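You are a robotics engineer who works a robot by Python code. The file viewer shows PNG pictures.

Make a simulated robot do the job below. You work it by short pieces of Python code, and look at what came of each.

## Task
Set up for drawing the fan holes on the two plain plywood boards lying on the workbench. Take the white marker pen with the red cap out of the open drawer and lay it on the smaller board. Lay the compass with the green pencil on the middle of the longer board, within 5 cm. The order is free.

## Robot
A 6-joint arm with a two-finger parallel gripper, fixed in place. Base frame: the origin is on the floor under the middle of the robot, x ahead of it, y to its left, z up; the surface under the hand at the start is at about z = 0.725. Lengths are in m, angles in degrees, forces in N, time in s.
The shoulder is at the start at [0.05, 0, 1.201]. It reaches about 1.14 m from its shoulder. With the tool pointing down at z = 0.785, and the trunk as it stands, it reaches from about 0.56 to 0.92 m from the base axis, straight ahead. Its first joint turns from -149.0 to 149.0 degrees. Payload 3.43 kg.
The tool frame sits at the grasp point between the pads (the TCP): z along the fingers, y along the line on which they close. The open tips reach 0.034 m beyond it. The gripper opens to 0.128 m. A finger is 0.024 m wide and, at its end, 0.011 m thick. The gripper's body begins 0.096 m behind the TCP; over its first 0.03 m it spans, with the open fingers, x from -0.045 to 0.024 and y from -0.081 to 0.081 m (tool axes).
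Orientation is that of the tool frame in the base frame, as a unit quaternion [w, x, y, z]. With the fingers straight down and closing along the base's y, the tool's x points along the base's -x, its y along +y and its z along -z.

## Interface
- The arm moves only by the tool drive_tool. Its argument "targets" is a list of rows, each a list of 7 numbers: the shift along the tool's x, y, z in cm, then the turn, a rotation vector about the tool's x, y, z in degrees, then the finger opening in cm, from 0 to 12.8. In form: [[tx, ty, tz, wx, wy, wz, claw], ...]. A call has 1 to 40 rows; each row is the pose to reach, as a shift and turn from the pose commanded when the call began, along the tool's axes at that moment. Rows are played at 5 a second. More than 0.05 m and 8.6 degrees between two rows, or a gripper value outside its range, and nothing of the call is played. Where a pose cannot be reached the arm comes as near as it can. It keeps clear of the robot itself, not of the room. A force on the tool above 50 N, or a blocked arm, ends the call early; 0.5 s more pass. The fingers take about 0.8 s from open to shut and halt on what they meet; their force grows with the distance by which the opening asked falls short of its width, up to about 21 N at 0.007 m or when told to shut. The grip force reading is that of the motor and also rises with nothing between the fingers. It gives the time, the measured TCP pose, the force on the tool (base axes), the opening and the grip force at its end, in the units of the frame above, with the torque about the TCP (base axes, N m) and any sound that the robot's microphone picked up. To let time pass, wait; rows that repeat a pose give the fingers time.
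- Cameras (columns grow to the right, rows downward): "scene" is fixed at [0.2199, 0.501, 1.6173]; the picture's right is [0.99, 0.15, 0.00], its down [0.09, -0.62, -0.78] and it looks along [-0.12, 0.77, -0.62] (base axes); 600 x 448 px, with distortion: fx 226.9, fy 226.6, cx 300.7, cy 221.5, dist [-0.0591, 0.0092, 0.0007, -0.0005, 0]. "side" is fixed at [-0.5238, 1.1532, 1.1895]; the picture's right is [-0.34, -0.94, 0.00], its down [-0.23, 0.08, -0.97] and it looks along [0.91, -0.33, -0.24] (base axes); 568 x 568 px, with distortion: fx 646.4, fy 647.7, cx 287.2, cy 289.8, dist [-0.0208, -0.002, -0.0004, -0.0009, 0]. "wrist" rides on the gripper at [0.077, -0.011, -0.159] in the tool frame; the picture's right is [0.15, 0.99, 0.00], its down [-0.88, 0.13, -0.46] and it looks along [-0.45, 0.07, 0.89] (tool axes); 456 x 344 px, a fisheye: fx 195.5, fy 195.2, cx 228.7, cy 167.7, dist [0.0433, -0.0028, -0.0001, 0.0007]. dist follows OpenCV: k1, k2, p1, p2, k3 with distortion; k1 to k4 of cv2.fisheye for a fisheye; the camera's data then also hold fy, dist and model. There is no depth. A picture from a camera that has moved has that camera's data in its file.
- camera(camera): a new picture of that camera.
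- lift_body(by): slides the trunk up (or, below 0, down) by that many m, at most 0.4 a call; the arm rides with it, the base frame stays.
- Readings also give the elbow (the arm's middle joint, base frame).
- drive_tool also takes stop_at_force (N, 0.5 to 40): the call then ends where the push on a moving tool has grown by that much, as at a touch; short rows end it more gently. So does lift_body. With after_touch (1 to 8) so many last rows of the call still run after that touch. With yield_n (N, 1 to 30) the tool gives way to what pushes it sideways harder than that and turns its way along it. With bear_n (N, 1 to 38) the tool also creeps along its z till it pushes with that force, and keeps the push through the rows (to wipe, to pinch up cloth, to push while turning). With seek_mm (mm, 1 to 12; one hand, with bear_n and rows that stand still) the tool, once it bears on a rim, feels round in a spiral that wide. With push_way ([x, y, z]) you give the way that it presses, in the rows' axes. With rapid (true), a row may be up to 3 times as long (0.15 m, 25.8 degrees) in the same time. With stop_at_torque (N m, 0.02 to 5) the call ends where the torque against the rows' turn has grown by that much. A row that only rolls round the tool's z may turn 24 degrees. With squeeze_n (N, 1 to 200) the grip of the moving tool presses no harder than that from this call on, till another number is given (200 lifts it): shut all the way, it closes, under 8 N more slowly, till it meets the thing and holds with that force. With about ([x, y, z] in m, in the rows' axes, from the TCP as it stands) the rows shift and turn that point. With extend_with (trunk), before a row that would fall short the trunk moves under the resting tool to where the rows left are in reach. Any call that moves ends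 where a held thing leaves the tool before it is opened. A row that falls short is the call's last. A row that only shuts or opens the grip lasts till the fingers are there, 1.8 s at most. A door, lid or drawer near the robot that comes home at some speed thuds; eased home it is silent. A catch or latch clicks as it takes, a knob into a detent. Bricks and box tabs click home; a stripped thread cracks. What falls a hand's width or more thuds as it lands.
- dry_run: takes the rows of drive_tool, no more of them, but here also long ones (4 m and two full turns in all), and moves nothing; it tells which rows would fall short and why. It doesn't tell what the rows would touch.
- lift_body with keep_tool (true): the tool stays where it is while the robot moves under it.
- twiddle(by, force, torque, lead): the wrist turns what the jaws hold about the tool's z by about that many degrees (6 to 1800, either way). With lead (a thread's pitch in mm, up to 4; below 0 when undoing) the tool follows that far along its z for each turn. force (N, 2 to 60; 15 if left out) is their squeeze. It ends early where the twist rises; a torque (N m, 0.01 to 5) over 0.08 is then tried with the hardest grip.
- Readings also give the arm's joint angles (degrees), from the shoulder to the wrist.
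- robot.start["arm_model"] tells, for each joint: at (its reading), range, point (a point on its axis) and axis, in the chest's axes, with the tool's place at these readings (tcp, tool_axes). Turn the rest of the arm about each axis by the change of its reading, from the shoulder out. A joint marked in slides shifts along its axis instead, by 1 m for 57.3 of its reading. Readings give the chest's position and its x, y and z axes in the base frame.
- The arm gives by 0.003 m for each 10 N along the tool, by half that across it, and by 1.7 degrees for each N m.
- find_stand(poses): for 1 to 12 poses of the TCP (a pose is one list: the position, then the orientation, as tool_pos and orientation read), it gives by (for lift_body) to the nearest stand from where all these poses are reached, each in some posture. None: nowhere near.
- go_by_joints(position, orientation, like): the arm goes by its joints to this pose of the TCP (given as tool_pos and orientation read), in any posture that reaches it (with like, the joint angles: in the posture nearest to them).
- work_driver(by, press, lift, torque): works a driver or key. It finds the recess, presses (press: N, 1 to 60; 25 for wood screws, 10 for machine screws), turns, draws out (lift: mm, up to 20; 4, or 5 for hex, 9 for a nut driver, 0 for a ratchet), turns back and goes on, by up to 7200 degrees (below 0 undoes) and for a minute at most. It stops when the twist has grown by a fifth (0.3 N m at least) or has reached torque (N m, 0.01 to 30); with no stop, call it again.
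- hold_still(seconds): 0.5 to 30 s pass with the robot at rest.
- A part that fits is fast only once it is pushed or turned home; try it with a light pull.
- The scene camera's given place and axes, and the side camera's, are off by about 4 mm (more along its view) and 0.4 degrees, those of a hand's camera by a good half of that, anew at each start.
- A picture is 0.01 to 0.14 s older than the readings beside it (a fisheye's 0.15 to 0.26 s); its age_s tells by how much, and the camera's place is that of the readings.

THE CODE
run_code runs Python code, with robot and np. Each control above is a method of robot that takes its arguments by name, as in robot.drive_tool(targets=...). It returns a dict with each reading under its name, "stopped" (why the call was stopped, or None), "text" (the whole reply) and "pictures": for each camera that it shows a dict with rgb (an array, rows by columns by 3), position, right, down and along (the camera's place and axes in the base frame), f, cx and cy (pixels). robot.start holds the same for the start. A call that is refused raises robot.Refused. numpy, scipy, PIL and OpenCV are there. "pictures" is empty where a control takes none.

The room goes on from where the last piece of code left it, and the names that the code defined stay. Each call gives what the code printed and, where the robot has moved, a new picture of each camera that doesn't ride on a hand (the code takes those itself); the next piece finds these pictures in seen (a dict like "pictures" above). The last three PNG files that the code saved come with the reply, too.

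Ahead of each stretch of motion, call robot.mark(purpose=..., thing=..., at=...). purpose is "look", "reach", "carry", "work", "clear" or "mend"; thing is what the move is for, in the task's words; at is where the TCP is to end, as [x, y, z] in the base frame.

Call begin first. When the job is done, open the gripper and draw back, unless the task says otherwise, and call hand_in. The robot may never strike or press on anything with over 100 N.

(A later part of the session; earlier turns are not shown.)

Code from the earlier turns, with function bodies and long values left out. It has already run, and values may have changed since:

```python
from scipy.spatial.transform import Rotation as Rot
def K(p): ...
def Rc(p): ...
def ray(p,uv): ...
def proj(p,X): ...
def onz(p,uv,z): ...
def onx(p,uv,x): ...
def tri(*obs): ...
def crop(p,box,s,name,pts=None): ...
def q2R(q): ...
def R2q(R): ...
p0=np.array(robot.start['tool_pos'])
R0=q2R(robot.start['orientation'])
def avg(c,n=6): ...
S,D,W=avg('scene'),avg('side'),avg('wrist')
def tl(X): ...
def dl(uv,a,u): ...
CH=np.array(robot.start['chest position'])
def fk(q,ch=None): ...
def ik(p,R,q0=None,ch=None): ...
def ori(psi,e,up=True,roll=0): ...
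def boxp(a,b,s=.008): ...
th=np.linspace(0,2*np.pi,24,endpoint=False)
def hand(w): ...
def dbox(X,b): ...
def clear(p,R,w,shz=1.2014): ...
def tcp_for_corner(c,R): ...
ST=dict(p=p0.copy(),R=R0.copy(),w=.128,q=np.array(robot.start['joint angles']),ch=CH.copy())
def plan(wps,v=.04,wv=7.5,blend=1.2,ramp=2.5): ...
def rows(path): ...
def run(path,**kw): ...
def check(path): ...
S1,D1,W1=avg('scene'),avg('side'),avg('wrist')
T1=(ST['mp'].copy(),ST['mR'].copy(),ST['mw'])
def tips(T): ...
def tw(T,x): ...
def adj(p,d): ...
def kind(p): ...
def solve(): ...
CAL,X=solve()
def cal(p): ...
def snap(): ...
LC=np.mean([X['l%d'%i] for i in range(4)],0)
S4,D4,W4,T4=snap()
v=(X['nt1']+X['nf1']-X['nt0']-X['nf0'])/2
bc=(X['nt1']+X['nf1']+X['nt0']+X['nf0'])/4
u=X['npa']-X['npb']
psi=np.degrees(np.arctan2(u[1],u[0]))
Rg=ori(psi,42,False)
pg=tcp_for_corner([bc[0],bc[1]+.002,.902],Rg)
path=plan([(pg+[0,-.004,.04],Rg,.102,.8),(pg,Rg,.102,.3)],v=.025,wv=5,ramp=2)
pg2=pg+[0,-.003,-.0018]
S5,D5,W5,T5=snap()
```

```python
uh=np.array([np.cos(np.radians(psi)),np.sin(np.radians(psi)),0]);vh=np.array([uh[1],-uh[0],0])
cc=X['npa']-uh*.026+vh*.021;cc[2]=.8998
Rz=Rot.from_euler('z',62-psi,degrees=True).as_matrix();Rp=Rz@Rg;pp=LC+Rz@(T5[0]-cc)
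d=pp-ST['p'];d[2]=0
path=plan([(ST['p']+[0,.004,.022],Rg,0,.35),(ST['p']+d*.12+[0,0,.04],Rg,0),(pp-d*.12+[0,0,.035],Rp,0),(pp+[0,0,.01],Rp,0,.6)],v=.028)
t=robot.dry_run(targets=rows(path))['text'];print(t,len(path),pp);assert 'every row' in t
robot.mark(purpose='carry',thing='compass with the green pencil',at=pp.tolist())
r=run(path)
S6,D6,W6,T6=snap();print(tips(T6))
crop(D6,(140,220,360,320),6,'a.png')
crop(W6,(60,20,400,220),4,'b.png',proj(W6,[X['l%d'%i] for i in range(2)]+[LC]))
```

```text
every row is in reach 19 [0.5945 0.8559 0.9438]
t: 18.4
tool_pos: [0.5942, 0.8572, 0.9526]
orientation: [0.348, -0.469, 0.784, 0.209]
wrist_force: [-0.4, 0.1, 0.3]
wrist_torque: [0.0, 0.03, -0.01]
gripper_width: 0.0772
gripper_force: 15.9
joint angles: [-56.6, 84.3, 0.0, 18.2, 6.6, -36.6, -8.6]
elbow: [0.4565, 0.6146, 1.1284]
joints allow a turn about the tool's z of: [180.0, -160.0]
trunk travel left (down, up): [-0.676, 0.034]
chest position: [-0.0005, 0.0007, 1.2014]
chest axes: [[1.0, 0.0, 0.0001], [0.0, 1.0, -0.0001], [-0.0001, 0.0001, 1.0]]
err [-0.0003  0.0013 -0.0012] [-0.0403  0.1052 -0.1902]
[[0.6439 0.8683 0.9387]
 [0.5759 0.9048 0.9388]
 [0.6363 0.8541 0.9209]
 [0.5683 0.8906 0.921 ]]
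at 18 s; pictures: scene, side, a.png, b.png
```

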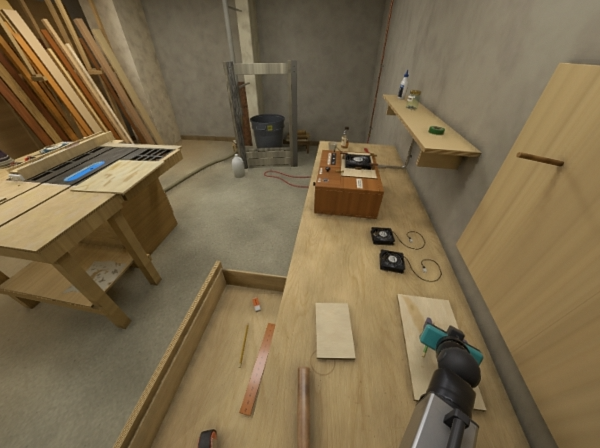

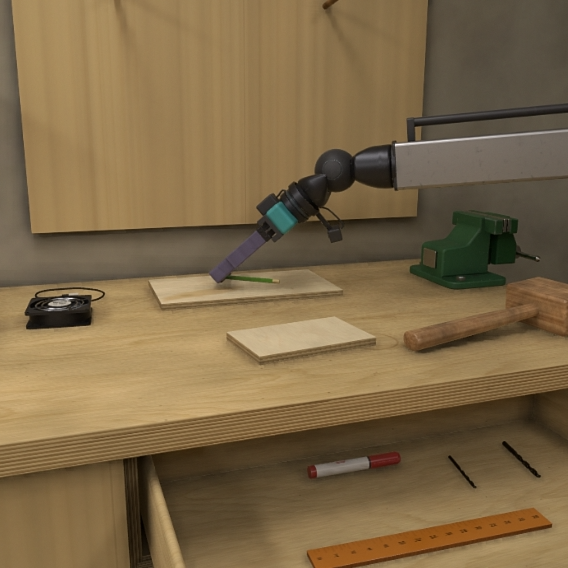

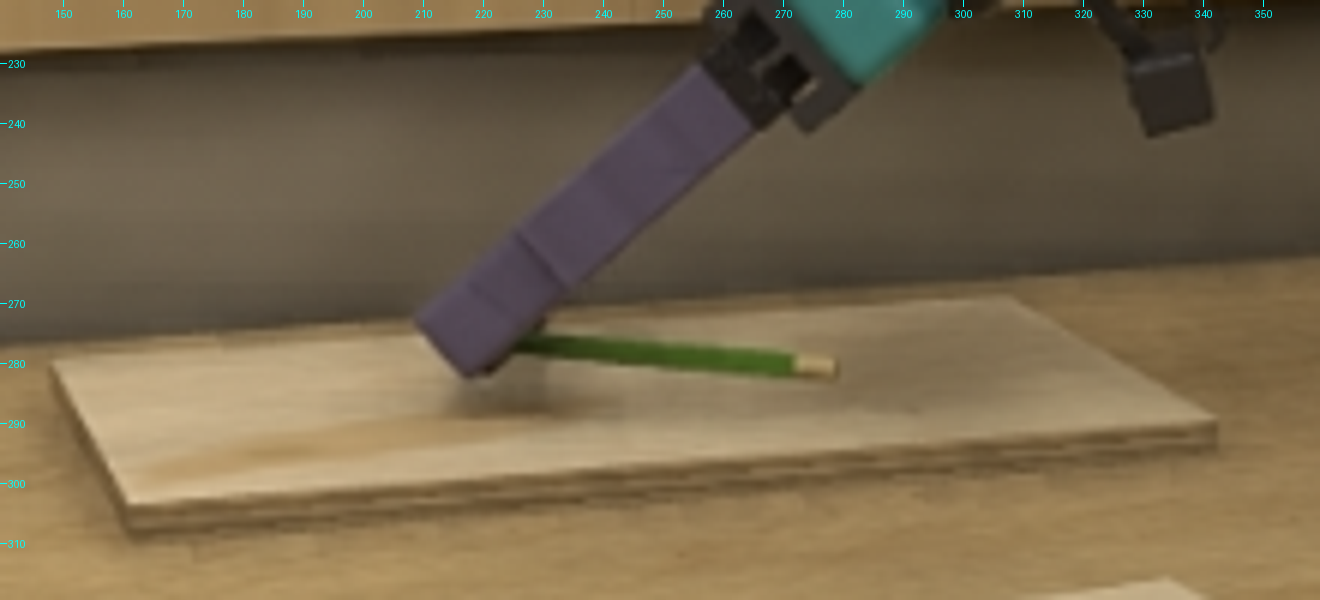

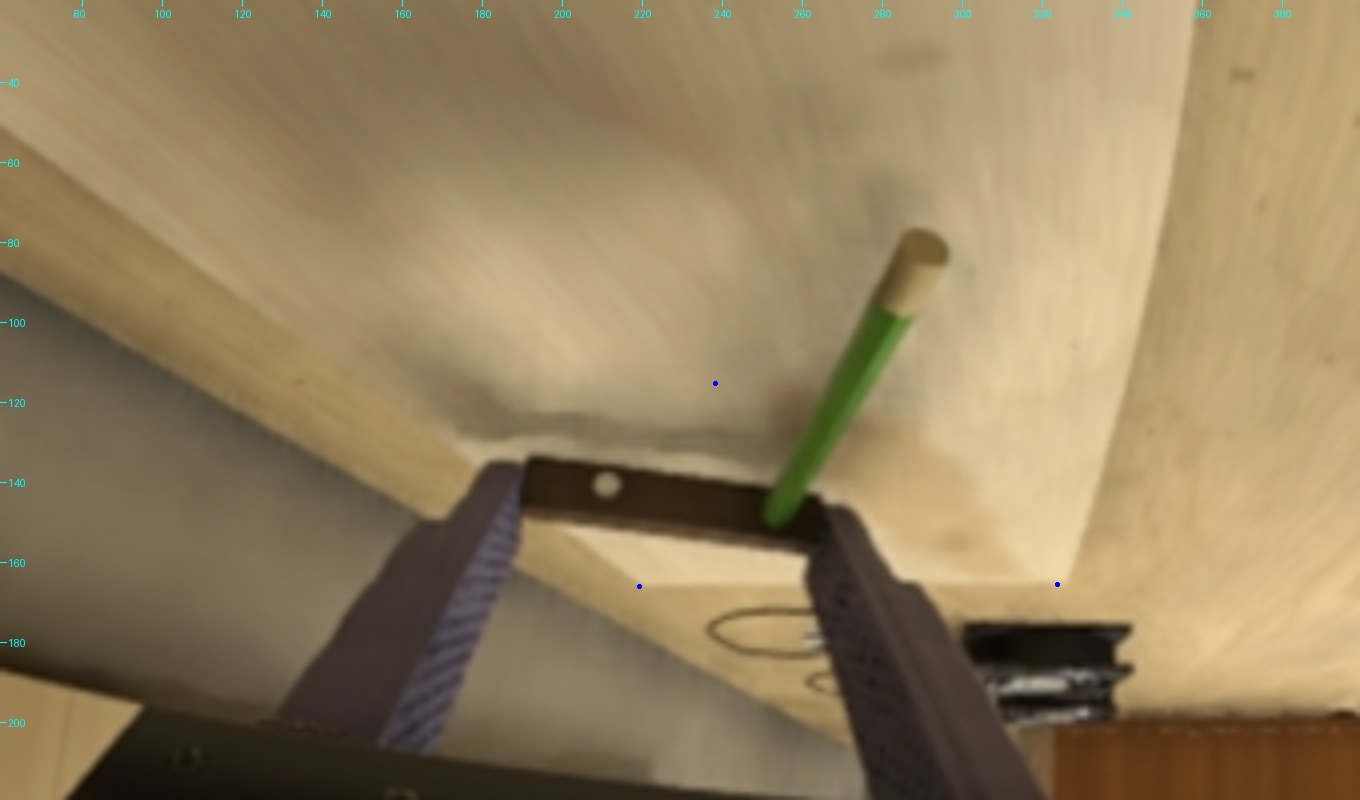

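```python
r=run(plan([(pp+[0,0,-.0005],Rp,0)],v=.003,ramp=1.5),stop_at_force=2.5)
```

```text
t: 19.8
tool_pos: [0.5939, 0.8575, 0.9443]
orientation: [0.35, -0.469, 0.784, 0.209]
wrist_force: [0.0, 0.5, 1.6]
wrist_torque: [0.0, -0.09, 0.04]
gripper_width: 0.0772
gripper_force: 15.9
joint angles: [-56.7, 83.6, 0.0, 18.2, 6.5, -35.7, -8.6]
elbow: [0.4521, 0.6142, 1.1171]
joints allow a turn about the tool's z of: [180.0, -160.0]
trunk travel left (down, up): [-0.676, 0.034]
chest position: [-0.0006, 0.0006, 1.2015]
chest axes: [[1.0, 0.0, 0.0002], [0.0, 1.0, 0.0], [-0.0002, 0.0, 1.0]]
err [-0.0006  0.0016  0.001 ] [ 0.0675 -0.0743 -0.2381]
at 20 s; pictures: scene, side
```

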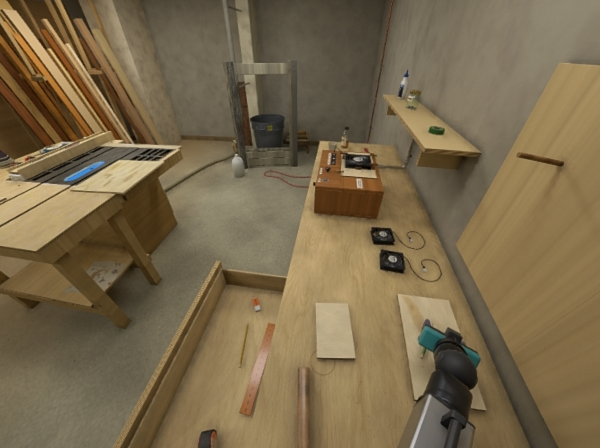

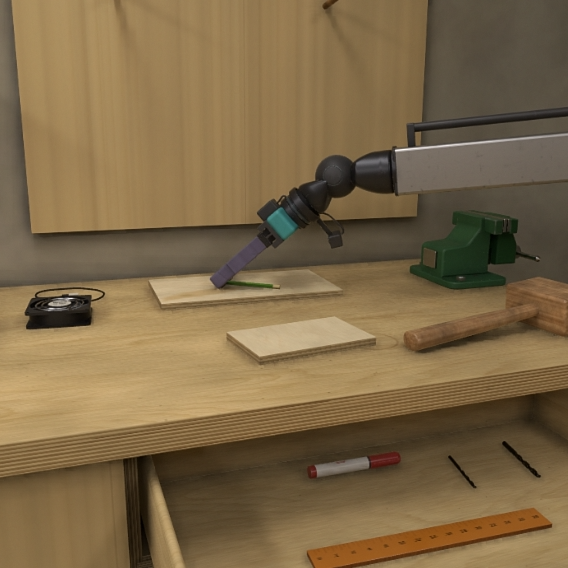

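```python
Dc=cal(D);D1c=cal(D1)
def ontool(p,T,uv,y):
    o,d=ray(p,uv);o=(o-T[0])@T[1];d=d@T[1];return o+d*(y-o[1])/d[1]
for n,uv,y in [('cam',(307,329),0),('cam',(326.3,327.5),0),('cam',(304,308),0),('cam',(324,305.5),0),('stalk',(290,285),-.005),('stalk',(304,306),-.008),('cable',(330.5,301),-.011),('cable',(308,273),-.011),
 ('box',(190.5,260.5),.015),('box',(220.5,238),-.015),('box',(216,244),.015),('ring',(249.5,232),0),('ring',(260,223.5),0),('ring',(288,285),0),('ring',(233,246),0),('ring',(265,294),0),('link',(272,213),0),('link',(296,204),0),('link',(305,272),0),('link',(325,258),0),('ball',(330,180),0),('rail',(219,329),.06),('teal',(258,303),.06),('teal',(230,266),.06)]:
    print(n,ontool(D1c,T1,uv,y))
M0=onz(Dc,(309.5,471.5),.734);M1=onz(Dc,(398.5,456.7),.7345);print('marker',M0,M1,np.linalg.norm(M0-M1))
print('back',onz(Dc,(300,458.5),.725),onz(Dc,(530,418),.725),onz(Dc,(162,481),.725))
print('drills',onz(Dc,(449,455.5),.728),onz(Dc,(475,487),.728),onz(Dc,(503,442),.729),onz(Dc,(539,476),.729))
for uv in [(0,476.5),(150,454),(290,432),(567,388)]: print('bottom',onx(Dc,uv,0.088))
for uv in [(0,444.5),(150,424),(290,404.5),(460,380.5)]: print(onz(Dc,uv,0.8998))
print('carcass',onz(Dc,(130,458),.862),onz(Dc,(145,566),.71))
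print('tape',tri((cal(S),(207,431)),(cal(W),(146,104))),onz(cal(W),(122,112),.76),onz(cal(W),(146,104),.76))
crop(Dc,(295,440,415,490),10,'a.png')
```

```text
cam [ 0.0882  0.     -0.1567]
cam [ 0.0983  0.     -0.1749]
cam [ 0.0669  0.     -0.1669]
cam [ 0.0764  0.     -0.1862]
stalk [ 0.0387 -0.005  -0.1678]
stalk [ 0.067 -0.008 -0.167]
cable [ 0.079  -0.011  -0.1935]
cable [ 0.0397 -0.011  -0.1903]
box [-0.0433  0.015  -0.1003]
box [-0.0428 -0.015  -0.1336]
box [-0.0427  0.015  -0.1319]
ring [-0.0324  0.     -0.165 ]
ring [-0.0337  0.     -0.179 ]
ring [ 0.0365  0.     -0.1668]
ring [-0.0299  0.     -0.1424]
ring [ 0.0311  0.     -0.141 ]
link [-0.0358  0.     -0.1954]
link [-0.0298  0.     -0.221 ]
link [ 0.0348  0.     -0.1894]
link [ 0.0339  0.     -0.215 ]
ball [-0.0308  0.     -0.2631]
rail [ 0.0237  0.06   -0.0946]
teal [ 0.0231  0.06   -0.1413]
teal [-0.0218  0.06   -0.1397]
marker [0.2154 0.8558 0.734 ] [0.211  0.721  0.7345] 0.13494701009566337
back [0.2685 0.8496 0.725 ] [0.2692 0.4412 0.725 ] [0.2715 1.0479 0.725 ]
drills [0.2002 0.6434 0.728 ] [0.1151 0.6587 0.728 ] [0.2072 0.5433 0.729 ] [0.1079 0.5598 0.729 ]
bottom [0.088  1.2246 0.8656]
bottom [0.088  1.0829 0.8649]
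bottom [0.088  0.9309 0.8651]
bottom [0.088  0.5492 0.8646]
[0.0853 1.221  0.8998]
[0.0843 1.0818 0.8998]
[0.0835 0.9328 0.8998]
[0.0822 0.7191 0.8998]
carcass [0.0917 1.1027 0.862 ] [0.1216 1.0913 0.71  ]
tape (array([-0.0592,  0.5623,  0.7382]), [np.float64(0.0035), np.float64(0.0035)]) [-0.0307  0.4907  0.76  ] [-0.0612  0.574   0.76  ]
at 20 s; pictures: a.png
```

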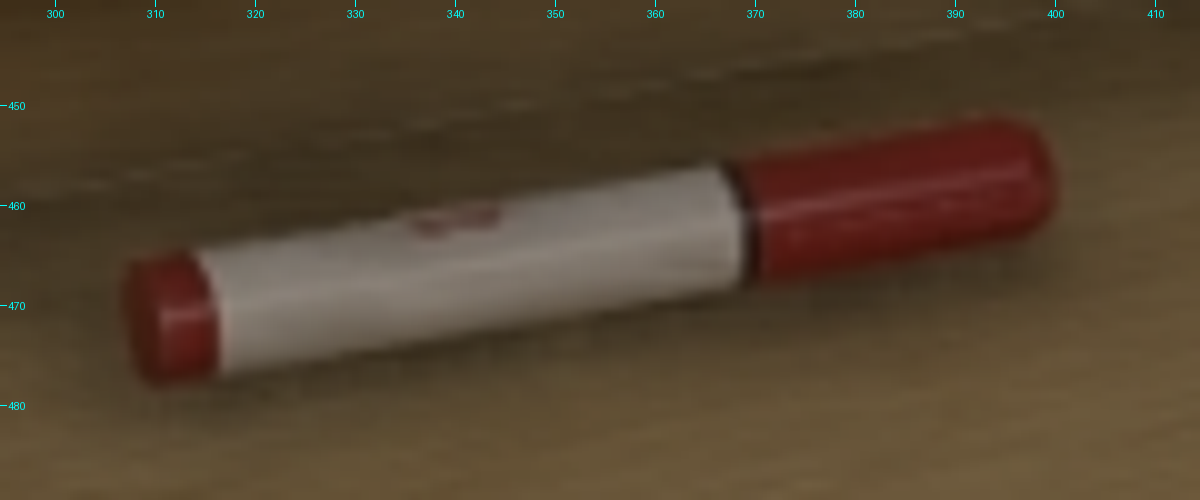

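```python
Sc=cal(S)
print('mallet end',tri((Sc,(303.5,368)),(Dc,(409,341))),'head',onz(Dc,(506,312),.9),onz(Dc,(566,336),.9),'vise',onz(Dc,(410,272),.9),onz(Dc,(455,288),.9),onz(Dc,(505,284),.9))
print(onx(Dc,(506,285),onz(Dc,(506,312),.9)[0]),onx(Dc,(460,211),.6))
camA=np.array([[.15,.99,0],[-.88,.13,-.46],[-.45,.07,.89]])
_H=dict(body=boxp([-.024,-.066,-.095],[.024,.066,-.145]),box=boxp([-.045,-.017,-.1],[-.02,.017,-.135]),
      cyl=np.array([[rr*np.cos(t),rr*np.sin(t),z] for t in th for z,rr in [(-.142,.031),(-.15,.031),(-.158,.031),(-.165,.036),(-.172,.036),(-.18,.036),(-.19,.036),(-.2,.036),(-.21,.036),(-.22,.036)]]),
      ball=np.array([[.043*np.cos(t)*np.cos(u),.043*np.sin(t)*np.cos(u),-.246+.043*np.sin(u)] for t in th for u in np.linspace(-1.5,1.5,11)]),
      cam=np.r_[np.array([.077,-.011,-.159])+boxp([-.012,-.012,-.003],[.012,.012,-.024])@camA,boxp([.03,-.015,-.172],[.07,0,-.164])])
def hand(w):
    return dict(f=np.concatenate([np.r_[boxp([-.012,s*w/2,-.11],[.012,s*(w/2+.017),0]),boxp([-.012,s*w/2,0],[.012,s*(w/2+.011),.034],.004)] for s in(1,-1)]),**_H)
ZF=.725
OB=dict(top=([.085,.35,.865],[.8,2.5,.9]),floor=([-.25,.4,.7],[.3,1.08,ZF]),front=([-.25,.4,.7],[-.203,1.09,.865]),s1=([-.25,.42,.7],[.3,.445,.85]),s2=([-.25,1.048,.7],[.3,1.07,.85]),back=([.268,.4,.7],[.29,1.07,.85]),tape=([-.078,.49,.7],[-.015,.578,.8]),
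 ruler=([.012,.62,.7],[.062,.92,.7305]),dr1=([.113,.64,.7],[.202,.662,.731]),dr2=([.105,.538,.7],[.21,.565,.734]),pencil=([-.06,.745,.7],[-.027,.9,.734]),marker=([.202,.72,.7],[.222,.857,.743]),
 mallet=([.17,.42,.9],[.26,.735,.95]),mhead=([.15,.33,.9],[.36,.48,.98]),vise=([.48,.25,.9],[.72,.52,1.07]),sb=([.209,.755,.9],[.342,.943,.911]))
def grasp_pose(ps,e,w,gap=.008,s=.009,z=ZF+.002,C=(.220,.721)):
    R=ori(ps,e,False);f=np.array([np.cos(np.radians(ps)),np.sin(np.radians(ps))]);n=np.array([f[1],-f[0]])
    m=np.array(C)+f*s+n*(gap-w/2);return tcp_for_corner([*m,z],R),R,m
for ps in (35,40,45,50):
  for e in (26,27,28):
    p,R,m=grasp_pose(ps,e,.128);print(ps,e,m,[c for c in clear(p,R,.128) if c[2]!='marker'][:4],ik(p,R,[-93,60,0,12,-80,-50,100]).round(0))
```

```text
mallet end (array([0.1993, 0.7205, 0.9116]), [np.float64(0.0006), np.float64(0.0006)]) head [0.3094 0.4772 0.9   ] [0.1765 0.4753 0.9   ] vise [0.6244 0.4736 0.9   ] [0.4759 0.4635 0.9   ] [0.4729 0.3528 0.9   ]
[0.3094 0.4821 0.9456] [0.6    0.3787 1.0259]
35 26 [0.1953 0.772 ] [(0.009, 'cam', 'ruler'), (0.013, 'box', 'top'), (0.014, 'cam', 'floor'), (0.016, 'cyl', 'top')] [-95.  62.   0.  11. -77. -53. 107.]
35 27 [0.1953 0.772 ] [(0.01, 'box', 'top'), (0.013, 'cam', 'ruler'), (0.013, 'cyl', 'top'), (0.018, 'cam', 'floor')] [-95.  62.   0.  11. -76. -53. 106.]
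35 28 [0.1953 0.772 ] [(0.008, 'box', 'top'), (0.009, 'cyl', 'top'), (0.016, 'cam', 'ruler'), (0.021, 'f', 'back')] [-95.  62.   0.  11. -75. -52. 105.]
40 26 [0.1909 0.7697] [(0.009, 'cam', 'ruler'), (0.013, 'box', 'top'), (0.013, 'cyl', 'top'), (0.014, 'cam', 'floor')] [-94.  61.  -0.  10. -80. -48. 107.]
40 27 [0.1909 0.7697] [(0.01, 'box', 'top'), (0.01, 'cyl', 'top'), (0.013, 'cam', 'ruler'), (0.018, 'cam', 'floor')] [-94.  61.   0.  10. -78. -48. 105.]
40 28 [0.1909 0.7697] [(0.007, 'cyl', 'top'), (0.008, 'box', 'top'), (0.016, 'cam', 'ruler'), (0.02, 'f', 'back')] [-94.  62.   0.  10. -77. -47. 104.]
45 26 [0.1868 0.767 ] [(0.009, 'cam', 'ruler'), (0.009, 'cyl', 'top'), (0.013, 'box', 'top'), (0.014, 'cam', 'floor')] [-94.  60.   0.   9. -83. -43. 107.]
45 27 [0.1868 0.767 ] [(0.006, 'cyl', 'top'), (0.01, 'box', 'top'), (0.013, 'cam', 'ruler'), (0.018, 'cam', 'floor')] [-93.  60.   0.   9. -81. -42. 105.]
45 28 [0.1868 0.767 ] [(0.003, 'cyl', 'top'), (0.008, 'box', 'top'), (0.016, 'cam', 'ruler'), (0.019, 'arm', 'top')] [-93.  61.  -0.   9. -79. -42. 104.]
50 26 [0.1829 0.7639] [(0.005, 'cyl', 'top'), (0.012, 'arm', 'top'), (0.013, 'box', 'top'), (0.014, 'cam', 'floor')] [-92.  59.  -0.   9. -86. -37. 107.]
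50 27 [0.1829 0.7639] [(0.002, 'cyl', 'top'), (0.01, 'box', 'top'), (0.011, 'arm', 'top'), (0.016, 'ball', 'top')] [-92.  60.   0.   8. -84. -37. 105.]
50 28 [0.1829 0.7639] [(-0.001, 'cyl', 'top'), (0.008, 'box', 'top'), (0.01, 'arm', 'top'), (0.015, 'ball', 'top')] [-92.  60.   0.   8. -82. -37. 103.]
at 20 s; pictures: none, as the robot has not moved
```

```python
def wp(x,y,z,ps,e,w,f=1):
    R=ori(ps,e,False);return (tcp_for_corner([x,y,z],R),R,w,f)
w_keep=ST['w'];ST['w']=.102
WP=[(ST['p']+[-.003,-.006,.035],Rp,.102,.45),wp(.54,.865,.99,61,42,.102),wp(.07,.81,.975,52,42,.102),wp(-.005,.80,.92,50,41,.104),wp(-.005,.795,.825,47,36,.12,.8),wp(.085,.785,.748,44,28,.128,.55)]
path=plan(WP,v=.042);print(len(path));check(path);ST['w']=w_keep
```

```text
28
[0.594 0.855 0.947] 0.102 [-56.5  83.8  -0.   18.1   6.9 -36.1  -9.3] [(0.015, 'f', 'top'), (0.035, 'arm', 'vise')]
[0.593 0.853 0.958] 0.102 [-56.5  84.6   0.   17.9   6.8 -36.9  -9.1] [(0.026, 'f', 'top'), (0.041, 'arm', 'vise')]
[0.586 0.851 0.976] 0.102 [-56.8  85.8  -0.   17.5   6.1 -38.1  -8.2] [(0.045, 'f', 'top'), (0.053, 'arm', 'vise')]
[0.563 0.85  0.998] 0.102 [-58.3  87.3   0.   16.7   3.8 -39.4  -5.1] [(0.067, 'f', 'top'), (0.077, 'arm', 'vise')]
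[0.529 0.849 1.016] 0.102 [-60.5  88.5  -0.   15.6   0.5 -40.5  -0.7] [(0.084, 'f', 'top'), (0.105, 'arm', 'vise')]
[0.489 0.845 1.02 ] 0.102 [-63.1  88.7   0.   14.3  -3.3 -40.8   4.4] [(0.088, 'f', 'top'), (0.128, 'f', 'sb')]
[0.448 0.84  1.019] 0.102 [-65.9  88.6  -0.   13.   -7.4 -41.   10. ] [(0.087, 'f', 'top'), (0.098, 'f', 'sb')]
[0.406 0.836 1.018] 0.102 [-68.9  88.5  -0.   11.9 -11.6 -41.5  15.7] [(0.078, 'f', 'sb'), (0.086, 'f', 'top')]
[0.365 0.831 1.016] 0.102 [-72.1  88.3   0.   10.9 -15.8 -42.3  21.5] [(0.074, 'f', 'sb'), (0.085, 'f', 'top')]
[0.324 0.826 1.015] 0.102 [-75.5  88.2   0.   10.  -20.  -43.5  27.3] [(0.072, 'f', 'sb'), (0.083, 'f', 'top')]
[0.282 0.822 1.014] 0.102 [-78.9  88.    0.    9.3 -23.9 -44.9  33.1] [(0.071, 'f', 'sb'), (0.082, 'f', 'top')]
[0.241 0.817 1.012] 0.102 [-82.5  87.9   0.    8.7 -27.7 -46.7  38.6] [(0.07, 'f', 'sb'), (0.072, 'f', 'mallet')]
[0.2   0.812 1.011] 0.102 [-86.2  87.8   0.    8.3 -31.1 -48.8  44. ] [(0.061, 'f', 'mallet'), (0.068, 'f', 'sb')]
[0.158 0.808 1.01 ] 0.102 [-89.9  87.6  -0.    8.  -34.2 -51.1  49.1] [(0.056, 'f', 'mallet'), (0.067, 'f', 'sb')]
[0.117 0.803 1.008] 0.102 [-93.7  87.5   0.    7.9 -36.9 -53.7  53.8] [(0.051, 'f', 'mallet'), (0.073, 'f', 'sb')]
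[0.076 0.798 1.005] 0.102 [-97.4  87.2  -0.    8.  -39.4 -56.2  58.4] [(0.057, 'f', 'mallet'), (0.073, 'f', 'top')]
[0.039 0.794 0.991] 0.103 [-100.9   85.9   -0.     8.2  -42.   -57.9   63.5] [(0.059, 'f', 'top'), (0.079, 'f', 'mallet')]
[0.007 0.789 0.967] 0.104 [-103.9   83.8   -0.     8.6  -44.9  -58.8   68.8] [(0.04, 'f', 'top'), (0.102, 'f', 'mallet')]
[-0.013  0.786  0.939] 0.106 [-106.    81.2   -0.     9.   -47.9  -58.9   74. ] [(0.037, 'f', 'top'), (0.118, 'f', 'mallet')]
[-0.017  0.783  0.907] 0.111 [-106.9   78.1    0.     9.3  -51.6  -58.    79.1] [(0.03, 'f', 'top'), (0.092, 'cam', 'front')]
[-0.017  0.781  0.875] 0.117 [-107.4   74.9    0.     9.7  -55.4  -57.1   84.2] [(0.028, 'f', 'top'), (0.063, 'cam', 'front')]
[-0.01   0.779  0.85 ] 0.12 [-107.3   72.4   -0.    10.   -58.8  -56.2   88.2] [(0.032, 'f', 'top'), (0.057, 'cam', 'front')]
[0.005 0.777 0.833] 0.122 [-106.5   70.5    0.    10.1  -61.8  -55.    91.2] [(0.029, 'f', 'top'), (0.07, 'cam', 'front')]
[0.022 0.774 0.817] 0.124 [-105.5   68.7   -0.    10.1  -64.9  -54.    94.1] [(0.03, 'f', 'top'), (0.051, 'cam', 'tape')]
[0.038 0.772 0.802] 0.125 [-104.5   66.9   -0.    10.2  -68.1  -53.    97.1] [(0.032, 'f', 'top'), (0.036, 'cam', 'tape')]
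[0.054 0.77  0.787] 0.127 [-103.5   65.2    0.    10.4  -71.2  -52.2  100. ] [(0.029, 'f', 'ruler'), (0.033, 'cam', 'tape')]
[0.064 0.769 0.778] 0.128 [-102.9   64.1    0.    10.5  -73.2  -51.8  102. ] [(0.02, 'f', 'ruler'), (0.033, 'cam', 'tape')]
[0.067 0.768 0.775] 0.128 [-102.6   63.8    0.    10.6  -73.9  -51.7  102.6] [(0.017, 'f', 'ruler'), (0.033, 'cam', 'tape')]
would fall short: row 16, 17, 18, 19, 20, 21, 22, 23, 24, 25, 26, 27, 28 (row 16: the arm would meet the robot's body; short by 0.017 m and 0.0 degrees; no clear posture reaches the last pose from here; it does with the tool turned by [-8.0, 22.0, 19.0] degrees about the base axes; with extend_with the robot looks for a place from which the rows are in reach)
at 20 s; pictures: scene, side
```

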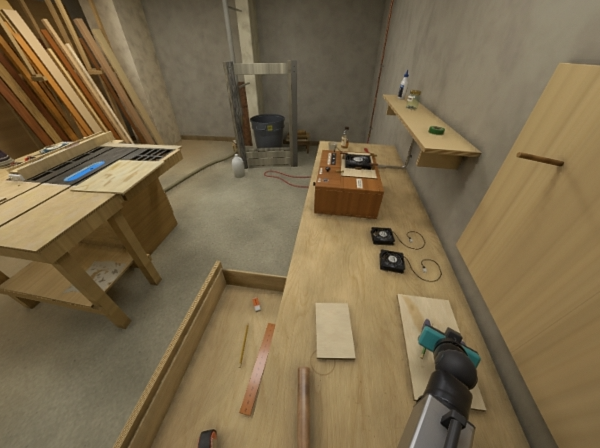

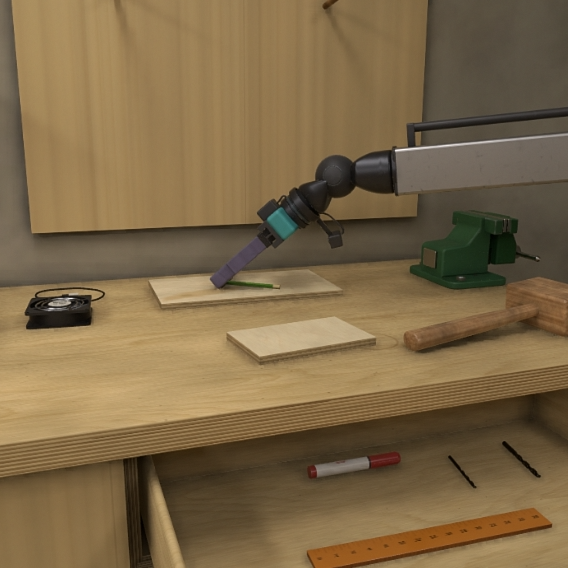

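```python
import time
def fs(*poses): return robot.find_stand(poses=[[*map(float,p),*map(float,R2q(R))] for p,R in poses])
t=time.time()
p,R,m=grasp_pose(42,26,.128);r=fs((p,R));print(r,time.time()-t)
for w_ in WP: print(w_[0],fs(w_[:2])['text'])
for ps in (30,35,45,50):
    p,R,m=grasp_pose(ps,26,.128);print(ps,fs((p,R))['text'])
crop(W,(0,30,110,260),5,'a.png')
```

```text
{'stopped': None, 'text': 'by: -0.1', 'by': -0.1, 'pictures': {}} 0.12384557723999023
[0.5915 0.8499 0.9783] by: 0.0
[0.5316 0.8499 1.0217] by: 0.0
[0.0594 0.7964 1.0067] by: None
[-0.0164  0.7864  0.9514] by: None
[-0.0189  0.78    0.8547] by: None
[0.0675 0.7681 0.7746] by: None
30 by: -0.1
35 by: -0.1
45 by: -0.1
50 by: -0.1
at 20 s; pictures: scene, side, a.png
```

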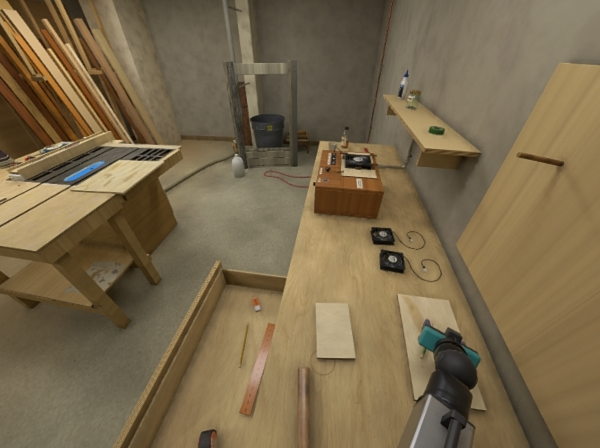

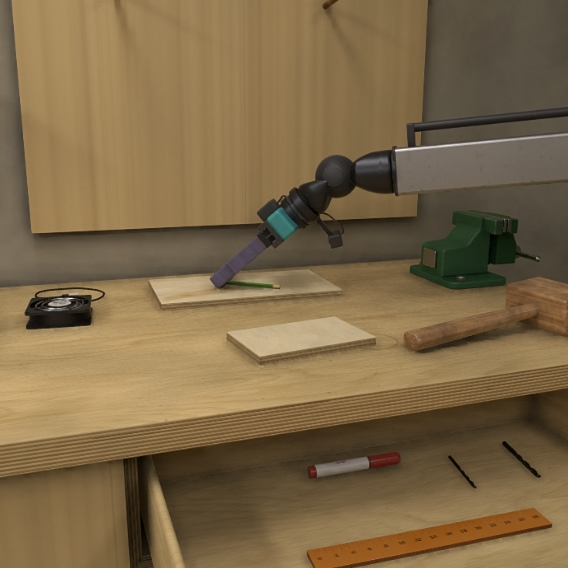

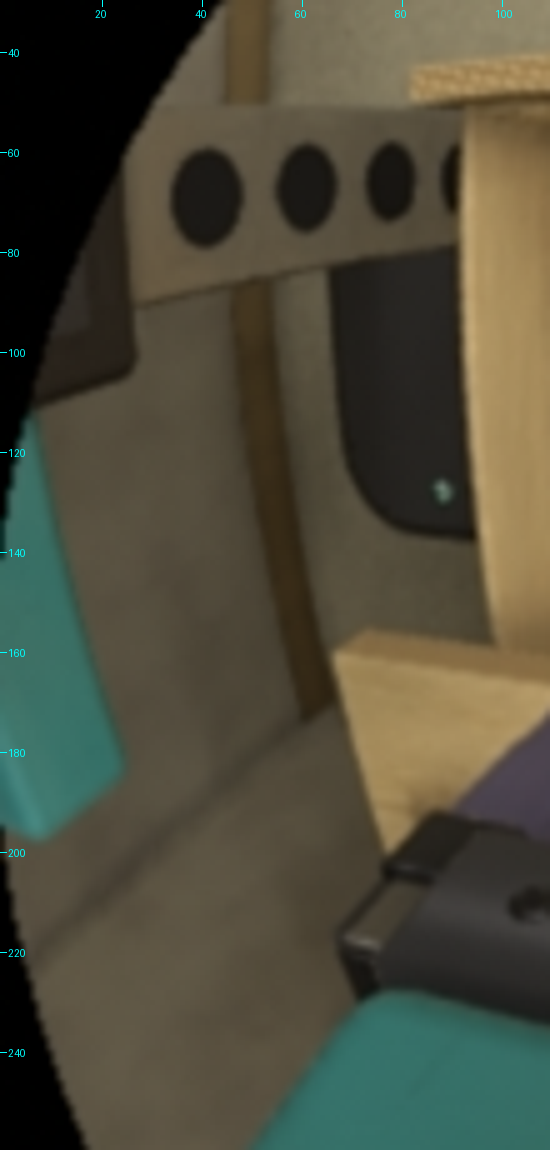

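```python
def dry1(p,R):
    return robot.dry_run(targets=rows([(p,R,.1)]))['text']
def okq(q):
    p,R=fk(q);return 'every row' in dry1(p,R)
t=time.time()
for q4 in (9,14,20):
    o=[]
    for q2 in (55,60,65,70,75,80,85,90,95,100,105):
        lo,hi=-80,-125
        if not okq([lo,q2,0,q4,-50,-50,60]): o.append((q2,None));continue
        for i in range(6):
            m_=(lo+hi)/2
            if okq([m_,q2,0,q4,-50,-50,60]): lo=m_
            else: hi=m_
        o.append((q2,round(lo,1)))
    print(q4,o,time.time()-t)
p,R,m=grasp_pose(42,26,.128);print(dry1(p,R))
```

```text
9 [(55, None), (60, None), (65, -95.5), (70, -95.5), (75, -95.5), (80, -95.5), (85, -95.5), (90, -95.5), (95, -95.5), (100, -95.5), (105, -95.5)] 16.69628357887268
14 [(55, None), (60, None), (65, -95.5), (70, -95.5), (75, -95.5), (80, -95.5), (85, -95.5), (90, -95.5), (95, -95.5), (100, -95.5), (105, -95.5)] 34.51699757575989
20 [(55, None), (60, None), (65, -95.5), (70, -95.5), (75, -95.5), (80, -95.5), (85, -95.5), (90, -95.5), (95, -95.5), (100, -95.5), (105, -95.5)] 51.995118141174316
would fall short: row 1 (row 1: the arm would meet the robot's body; short by 0.073 m and 4.0 degrees; the last pose is in reach with the trunk moved by -0.05 m; with extend_with the robot looks for a place from which the rows are in reach)
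at 20 s; pictures: scene, side
```

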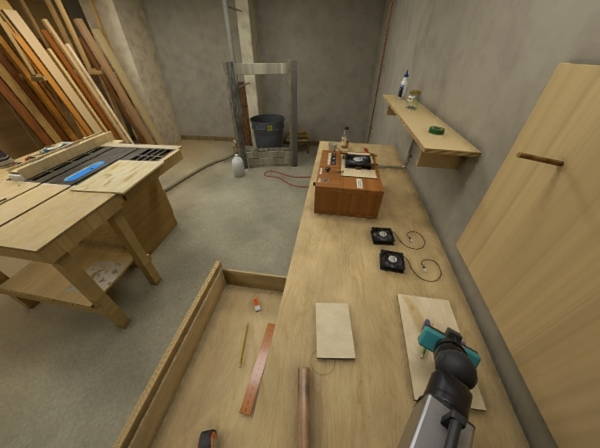

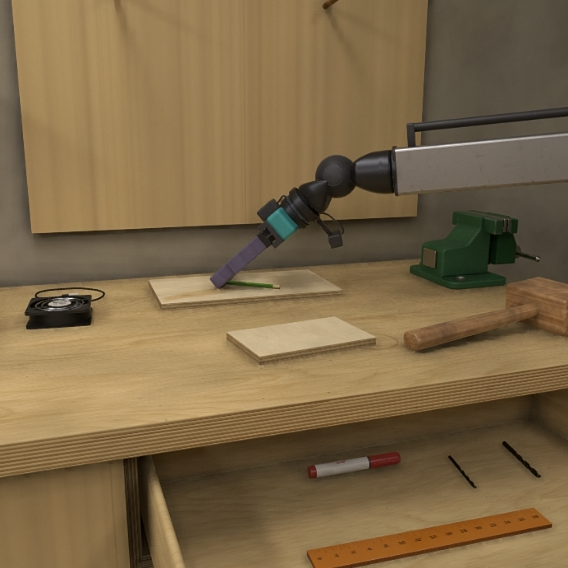

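```python
def ony(p,uv,y):
    o,d=ray(p,uv); return o+d*(y-o[1])/d[1]
for y in (1.05,1.056,1.062): print(y,ony(Dc,(156,485),y),ony(Dc,(178,560),y))
Wc=cal(W)
for z in (.82,.83,.84,.85): print(z,onz(Wc,(93,80),z),onz(Wc,(97,140),z),onz(Wc,(330,83),z),onz(Wc,(309,163),z),onz(Sc,(225,268.7),z),onz(Sc,(285,276.3),z))
print(onz(Wc,(114,100),.725),onz(Wc,(117,150),.725))
print(fs((p0,R0))['text'])
lo,hi=66,58
for i in range(5):
    m_=(lo+hi)/2
    if okq([-93,m_,0,8,-50,-50,60]): lo=m_
    else: hi=m_
print('q2',lo)
lo,hi=-95,-97
for i in range(4):
    m_=(lo+hi)/2
    if okq([m_,68,0,8,-50,-50,60]): lo=m_
    else: hi=m_
print('q1',lo)
for q4 in (1,2,3,4,5,6): print(q4,okq([-95,68,0,q4,-80,-30,100]),okq([-95,85,0,q4,-10,-40,10]))
```

```text
1.05 [0.3219 1.05   0.6908] [0.1475 1.05   0.6895]
1.056 [0.2727 1.056  0.7198] [0.1085 1.056  0.7186]
1.062 [0.2234 1.062  0.7489] [0.0694 1.062  0.7477]
0.82 [-0.1356  0.4258  0.82  ] [0.0482 0.4265 0.82  ] [-0.2067  1.0764  0.82  ] [0.034  1.0834 0.82  ] [-0.2046  1.0867  0.82  ] [0.0672 1.0886 0.82  ]
0.83 [-0.1364  0.4333  0.83  ] [0.0438 0.4341 0.83  ] [-0.206   1.0711  0.83  ] [0.0299 1.0779 0.83  ] [-0.1992  1.0793  0.83  ] [0.0692 1.0811 0.83  ]
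0.84 [-0.1371  0.4408  0.84  ] [0.0395 0.4416 0.84  ] [-0.2053  1.0657  0.84  ] [0.0259 1.0724 0.84  ] [-0.1938  1.0719  0.84  ] [0.0711 1.0737 0.84  ]
0.85 [-0.1378  0.4484  0.85  ] [0.0351 0.4491 0.85  ] [-0.2046  1.0604  0.85  ] [0.0218 1.0669 0.85  ] [-0.1885  1.0645  0.85  ] [0.073  1.0663 0.85  ]
[-0.0615  0.4406  0.725 ] [0.1203 0.441  0.725 ]
by: None
q2 63.75
q1 -95.75
1 True True
2 True True
3 True True
4 True True
5 True True
6 True True
at 20 s; pictures: scene, side
```

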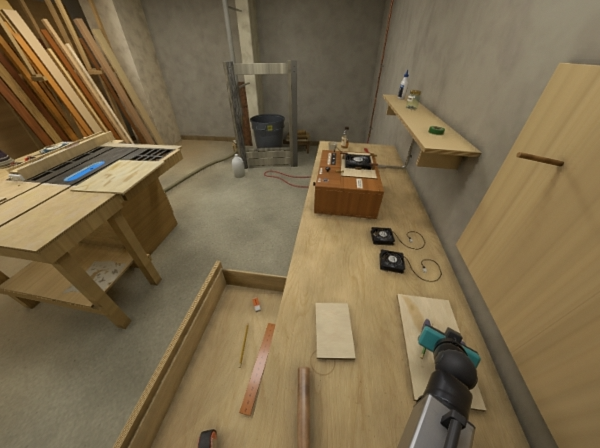

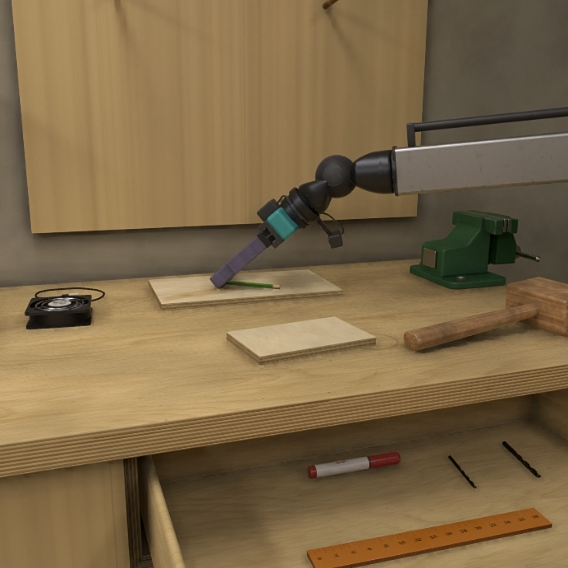

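```python
OB['s1']=([-.25,.42,.7],[.3,.442,.84]);OB['s2']=([-.25,1.06,.7],[.3,1.09,.84])
OB['mallet']=([.18,.47,.9],[.26,.73,.94]);OB['mhead']=([.17,.37,.9],[.33,.485,.96]);OB['vise']=([.47,.25,.9],[.65,.48,1.035])
def wpose(x,y,z,ps,e,w,f=1):
    R=ori(ps,e,False);return (np.array([x,y,z])+.246*R[:,2],R,w,f)
def corner(p,R): return p+R@np.array([.012,0,.034])
CH2=CH+[0,0,-.1]
def show(K,n=3):
    q=np.array([-95,75,0,5,-20,-25,20.])
    for a_,b_ in zip(K[:-1],K[1:]):
        for s in np.linspace(0,1,n+1)[1:]:
            k=np.array(a_)*(1-s)+np.array(b_)*s;p,R,w,_=wpose(*k[:6]);q=ik(p,R,q,CH2)
            print(k.round(3),corner(p,R).round(3),q.round(1)[[0,1,3,4,5]],clear(p,R,w,CH2[2])[:3])
p,R,m=grasp_pose(40,26,.128,gap=.006,s=.017,z=ZF+.0015);wf=p-.246*R[:,2];print(wf,m)
KK=[(-.002,.56,1.0,88,40,.04),(-.002,.56,.915,84,33,.04),(.0,.555,.876,66,27.5,.04),(0,.55,.866,45,26,.06),(.002,.565,.864,41,26,.128),(*wf,40,26,.128)]
show(KK,4)
```

```text
[0.007 0.618 0.86 ] [0.1957 0.7764]
[-0.002  0.56   0.979 87.    38.25   0.04 ] [0.009 0.772 0.796] [-95.3  77.7   3.1 -14.4 -26.9] [(0.014, 'body', 'top'), (0.041, 'f', 'top'), (0.054, 'cam', 'tape')]
[-0.002  0.56   0.958 86.    36.5    0.04 ] [0.013 0.777 0.781] [-95.3  75.6   3.4 -18.9 -23.6] [(0.012, 'body', 'top'), (0.035, 'cam', 'tape'), (0.04, 'f', 'top')]
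[-0.002  0.56   0.936 85.    34.75   0.04 ] [0.017 0.782 0.767] [-95.3  73.6   3.8 -24.7 -20.5] [(0.009, 'body', 'top'), (0.019, 'cam', 'tape'), (0.035, 'f', 'pencil')]
[-0.002  0.56   0.915 84.    33.     0.04 ] [0.022 0.787 0.752] [-95.3  71.6   4.1 -32.5 -17.8] [(0.009, 'body', 'top'), (0.015, 'cam', 'tape'), (0.022, 'f', 'ruler')]
[-0.002  0.559  0.905 79.5   31.625  0.04 ] [0.041 0.787 0.748] [-95.2  70.7   4.2 -45.9 -18.8] [(0.001, 'body', 'top'), (0.015, 'cam', 'tape'), (0.018, 'f', 'ruler')]
[-0.001  0.558  0.896 75.    30.25   0.04 ] [0.06  0.785 0.744] [-95.2  69.8   4.3 -57.2 -20.8] [(-0.0, 'body', 'top'), (0.014, 'f', 'ruler'), (0.016, 'cam', 'tape')]
[-0.     0.556  0.886 70.5   28.875  0.04 ] [0.079 0.782 0.74 ] [-95.1  68.9   4.5 -65.9 -23.6] [(0.007, 'body', 'top'), (0.01, 'f', 'ruler'), (0.019, 'cam', 'tape')]
[ 0.     0.555  0.876 66.    27.5    0.04 ] [0.099 0.777 0.736] [-95.1  67.9   4.6 -72.4 -26.9] [(0.01, 'f', 'ruler'), (0.014, 'body', 'top'), (0.017, 'box', 'top')]
[ 0.     0.554  0.874 60.75  27.125  0.045] [0.119 0.766 0.735] [-95.1  67.7   4.6 -74.1 -31.5] [(0.01, 'box', 'top'), (0.016, 'body', 'top'), (0.022, 'cyl', 'top')]
[ 0.     0.552  0.871 55.5   26.75   0.05 ] [0.139 0.754 0.734] [-95.1  67.4   4.6 -75.1 -36.1] [(0.005, 'box', 'top'), (0.018, 'body', 'top'), (0.018, 'cyl', 'top')]
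[ 0.     0.551  0.868 50.25  26.375  0.055] [0.157 0.74  0.733] [-95.1  67.1   4.6 -75.6 -40.8] [(0.005, 'box', 'top'), (0.012, 'f', 'marker'), (0.015, 'cyl', 'top')]
[ 0.     0.55   0.866 45.    26.     0.06 ] [0.174 0.724 0.732] [-95.1  66.9   4.6 -75.6 -45.4] [(0.007, 'box', 'top'), (0.013, 'cyl', 'top'), (0.013, 'f', 'marker')]
[ 0.     0.554  0.865 44.    26.     0.077] [0.178 0.725 0.732] [-95.1  67.    4.8 -75.4 -46.3] [(0.008, 'box', 'top'), (0.012, 'cyl', 'top'), (0.016, 'f', 'dr1')]
[ 0.001  0.558  0.865 43.    26.     0.094] [0.181 0.726 0.731] [-95.   67.1   5.  -75.1 -47.1] [(0.008, 'box', 'top'), (0.011, 'cyl', 'top'), (0.013, 'f', 'dr1')]
[ 0.002  0.561  0.864 42.    26.     0.111] [0.185 0.726 0.731] [-94.9  67.2   5.2 -74.9 -47.9] [(0.009, 'box', 'top'), (0.011, 'cyl', 'top'), (0.013, 'f', 'dr1')]
[ 0.002  0.565  0.864 41.    26.     0.128] [0.188 0.727 0.73 ] [-94.8  67.2   5.4 -74.7 -48.8] [(0.009, 'box', 'top'), (0.01, 'cyl', 'top'), (0.015, 'f', 'dr1')]
[ 0.003  0.578  0.863 40.75  26.     0.128] [0.19  0.739 0.729] [-94.6  67.6   6.1 -74.3 -48.9] [(0.01, 'box', 'top'), (0.01, 'cyl', 'top'), (0.017, 'cam', 'floor')]
[ 0.004  0.591  0.862 40.5   26.     0.128] [0.192 0.752 0.728] [-94.3  68.    6.8 -74.  -49. ] [(0.01, 'cyl', 'top'), (0.011, 'box', 'top'), (0.011, 'cam', 'ruler')]
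[ 0.006  0.605  0.861 40.25  26.     0.128] [0.194 0.764 0.727] [-94.1  68.3   7.5 -73.7 -49.2] [(0.009, 'cam', 'ruler'), (0.01, 'cyl', 'top'), (0.012, 'box', 'top')]
[ 0.007  0.618  0.86  40.    26.     0.128] [0.196 0.776 0.726] [-93.9  68.7   8.3 -73.4 -49.3] [(0.004, 'f', 'marker'), (0.008, 'cam', 'ruler'), (0.01, 'cyl', 'top')]
at 20 s; pictures: none, as the robot has not moved
```

```python
w_keep=ST['w'];ST['w']=.1
pA=ST['p']+[-.003,-.006,.035]
WP=[(pA,Rp,.1,.45),wp(.54,.865,.99,64,42,.1),wpose(.03,.565,1.17,88,41,.1),wpose(-.002,.555,1.14,89,40,.1,.8),wpose(-.002,.555,1.11,89,40,.1,.6)]
path=plan(WP,v=.042);print(len(path));check(path);t=robot.dry_run(targets=rows(path))['text'];ST['w']=w_keep
assert 'every row' in t and min(clear(*x)[0][0] for x in path[2:])>.012
robot.mark(purpose='clear',thing='compass with the green pencil',at=pA.tolist())
r=run([(ST['p'],ST['R'],.1)])
```

```text
21
[0.594 0.855 0.947] 0.1 [-56.5  83.8  -0.   18.1   6.9 -36.1  -9.3] [(0.015, 'f', 'top'), (0.071, 'arm', 'vise')]
[0.593 0.853 0.958] 0.1 [-56.5  84.6   0.   17.9   6.8 -36.9  -9.1] [(0.026, 'f', 'top'), (0.078, 'arm', 'vise')]
[0.587 0.851 0.976] 0.1 [-56.8  85.8   0.   17.5   6.5 -38.1  -8.8] [(0.044, 'f', 'top'), (0.09, 'arm', 'vise')]
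[0.563 0.85  0.998] 0.1 [-57.9  87.3   0.   16.7   5.9 -39.5  -8. ] [(0.067, 'f', 'top'), (0.112, 'arm', 'vise')]
[0.529 0.847 1.016] 0.1 [-59.6  88.5   0.   15.5   5.3 -40.7  -7.1] [(0.084, 'f', 'top'), (0.133, 'arm', 'vise')]
[0.49  0.841 1.02 ] 0.1 [-61.5  88.7   0.   14.1   5.2 -40.8  -7. ] [(0.089, 'f', 'top'), (0.126, 'f', 'sb')]
[0.449 0.833 1.019] 0.1 [-63.5  88.6   0.   12.6   5.3 -40.6  -7. ] [(0.088, 'f', 'top'), (0.096, 'f', 'sb')]
[0.409 0.825 1.018] 0.1 [-65.6  88.4   0.   11.2   5.1 -40.4  -6.8] [(0.077, 'f', 'sb'), (0.087, 'f', 'top')]
[0.368 0.817 1.017] 0.1 [-67.8  88.3   0.    9.9   4.8 -40.1  -6.4] [(0.075, 'f', 'sb'), (0.086, 'f', 'top')]
[0.327 0.809 1.016] 0.1 [-70.2  88.1   0.    8.7   4.3 -39.8  -5.8] [(0.074, 'f', 'sb'), (0.085, 'f', 'top')]
[0.287 0.8   1.015] 0.1 [-72.8  87.9   0.    7.5   3.7 -39.5  -4.8] [(0.073, 'f', 'sb'), (0.084, 'f', 'top')]
[0.246 0.792 1.014] 0.1 [-75.5  87.8   0.    6.4   2.8 -39.2  -3.7] [(0.072, 'f', 'sb'), (0.083, 'f', 'top')]
[0.206 0.784 1.013] 0.1 [-78.4  87.6   0.    5.4   1.7 -38.9  -2.2] [(0.071, 'f', 'sb'), (0.072, 'f', 'mallet')]
[0.165 0.776 1.012] 0.1 [-81.5  87.4  -0.    4.6   0.4 -38.6  -0.5] [(0.067, 'f', 'mallet'), (0.07, 'f', 'sb')]
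[0.124 0.768 1.011] 0.1 [-84.7  87.2  -0.    3.8  -1.1 -38.4   1.5] [(0.062, 'f', 'mallet'), (0.072, 'f', 'sb')]
[0.084 0.76  1.01 ] 0.1 [-88.   87.    0.    3.2  -2.8 -38.1   3.7] [(0.067, 'f', 'mallet'), (0.078, 'f', 'top')]
[0.046 0.752 1.006] 0.1 [-91.2  86.5  -0.    2.7  -4.7 -37.5   6.2] [(0.074, 'f', 'top'), (0.089, 'f', 'mallet')]
[0.017 0.747 0.992] 0.1 [-93.8  84.8   0.    2.4  -7.  -35.6   9.1] [(0.061, 'f', 'top'), (0.105, 'f', 'mallet')]
[0.004 0.744 0.971] 0.1 [-95.1  82.6   0.    2.4  -8.7 -33.1  11.2] [(0.045, 'f', 'top'), (0.112, 'f', 'mallet')]
[0.002 0.743 0.957] 0.1 [-95.3  81.1   0.    2.5  -9.2 -31.7  11.9] [(0.034, 'f', 'top'), (0.101, 'body', 'top')]
[0.001 0.743 0.952] 0.1 [-95.3  80.6  -0.    2.5  -9.4 -31.2  12.1] [(0.031, 'f', 'top'), (0.096, 'body', 'top')]
every row is in reach
t: 20.6
tool_pos: [0.5935, 0.8574, 0.9442]
orientation: [0.35, -0.469, 0.783, 0.21]
wrist_force: [-0.1, 0.0, 2.3]
mean force: [0.37, 0.36, 2.16]
wrist_torque: [0.03, -0.02, -0.04]
gripper_width: 0.1003
gripper_force: 0.0
joint angles: [-56.7, 83.6, 0.0, 18.2, 6.5, -35.6, -8.6]
elbow: [0.4522, 0.613, 1.1187]
joints allow a turn about the tool's z of: [180.0, -160.0]
trunk travel left (down, up): [-0.676, 0.034]
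chest position: [-0.0007, 0.0005, 1.2014]
chest axes: [[1.0, 0.0, 0.0002], [0.0, 1.0, 0.0001], [-0.0002, -0.0001, 1.0]]
err [-0.001   0.0015  0.0009] [ 0.1813 -0.0603 -0.1443]
at 21 s; pictures: scene, side
```

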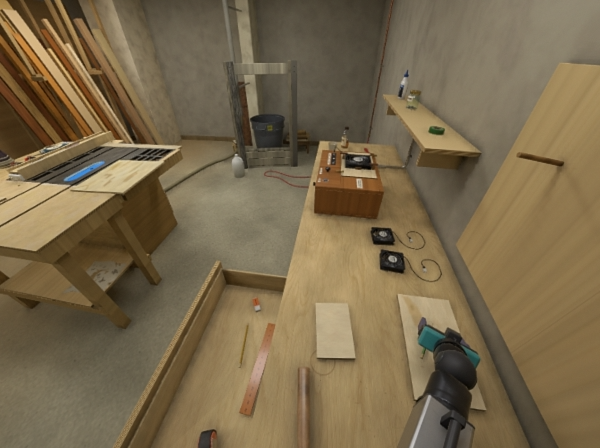

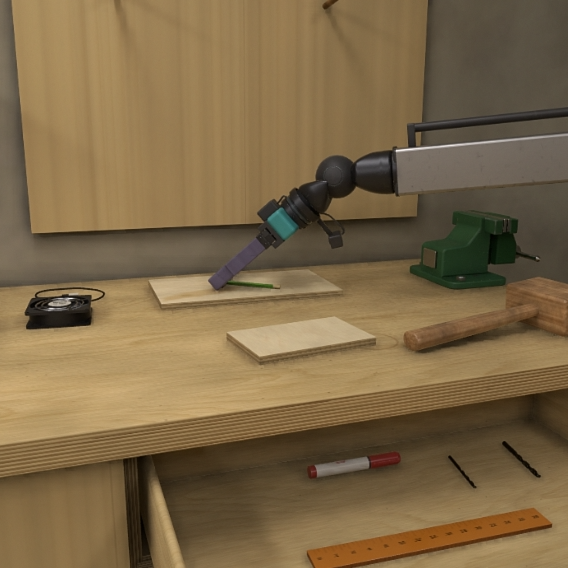

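```python
pG,RG,m=grasp_pose(40,26,.128,gap=.006,s=.017,z=ZF+.0015)
robot.mark(purpose='reach',thing='white marker pen with the red cap',at=pG.tolist())
r=run(path)
S7,D7,W7,T7=snap();print(clear(*T7)[:3])
crop(S7,(380,280,500,420),6,'a.png',proj(S7,[LC]))
crop(W7,(0,0,456,344),3,'b.png',proj(W7,[[.086,y,z] for y in np.arange(.6,1.3,.05) for z in(.865,.9)]))
```

```text
t: 25.3
tool_pos: [0.002, 0.7418, 0.9523]
orientation: [0.302, -0.635, 0.647, 0.296]
wrist_force: [0.2, 0.6, 1.3]
wrist_torque: [-0.01, 0.03, -0.03]
gripper_width: 0.1003
gripper_force: 0.1
joint angles: [-95.3, 80.7, 0.0, 2.6, -9.5, -31.3, 12.2]
elbow: [0.0097, 0.4577, 1.1279]
joints allow a turn about the tool's z of: [160.0, -180.0]
trunk travel left (down, up): [-0.676, 0.034]
chest position: [-0.0006, 0.0007, 1.2014]
chest axes: [[1.0, 0.0, 0.0002], [0.0, 1.0, -0.0001], [-0.0002, 0.0001, 1.0]]
err [ 0.0007 -0.0016  0.0004] [ 0.014  -0.0298 -0.0864]
[(0.03, 'f', 'top'), (0.097, 'body', 'top'), (0.106, 'cam', 'top')]
at 25 s; pictures: scene, side, a.png, b.png
```

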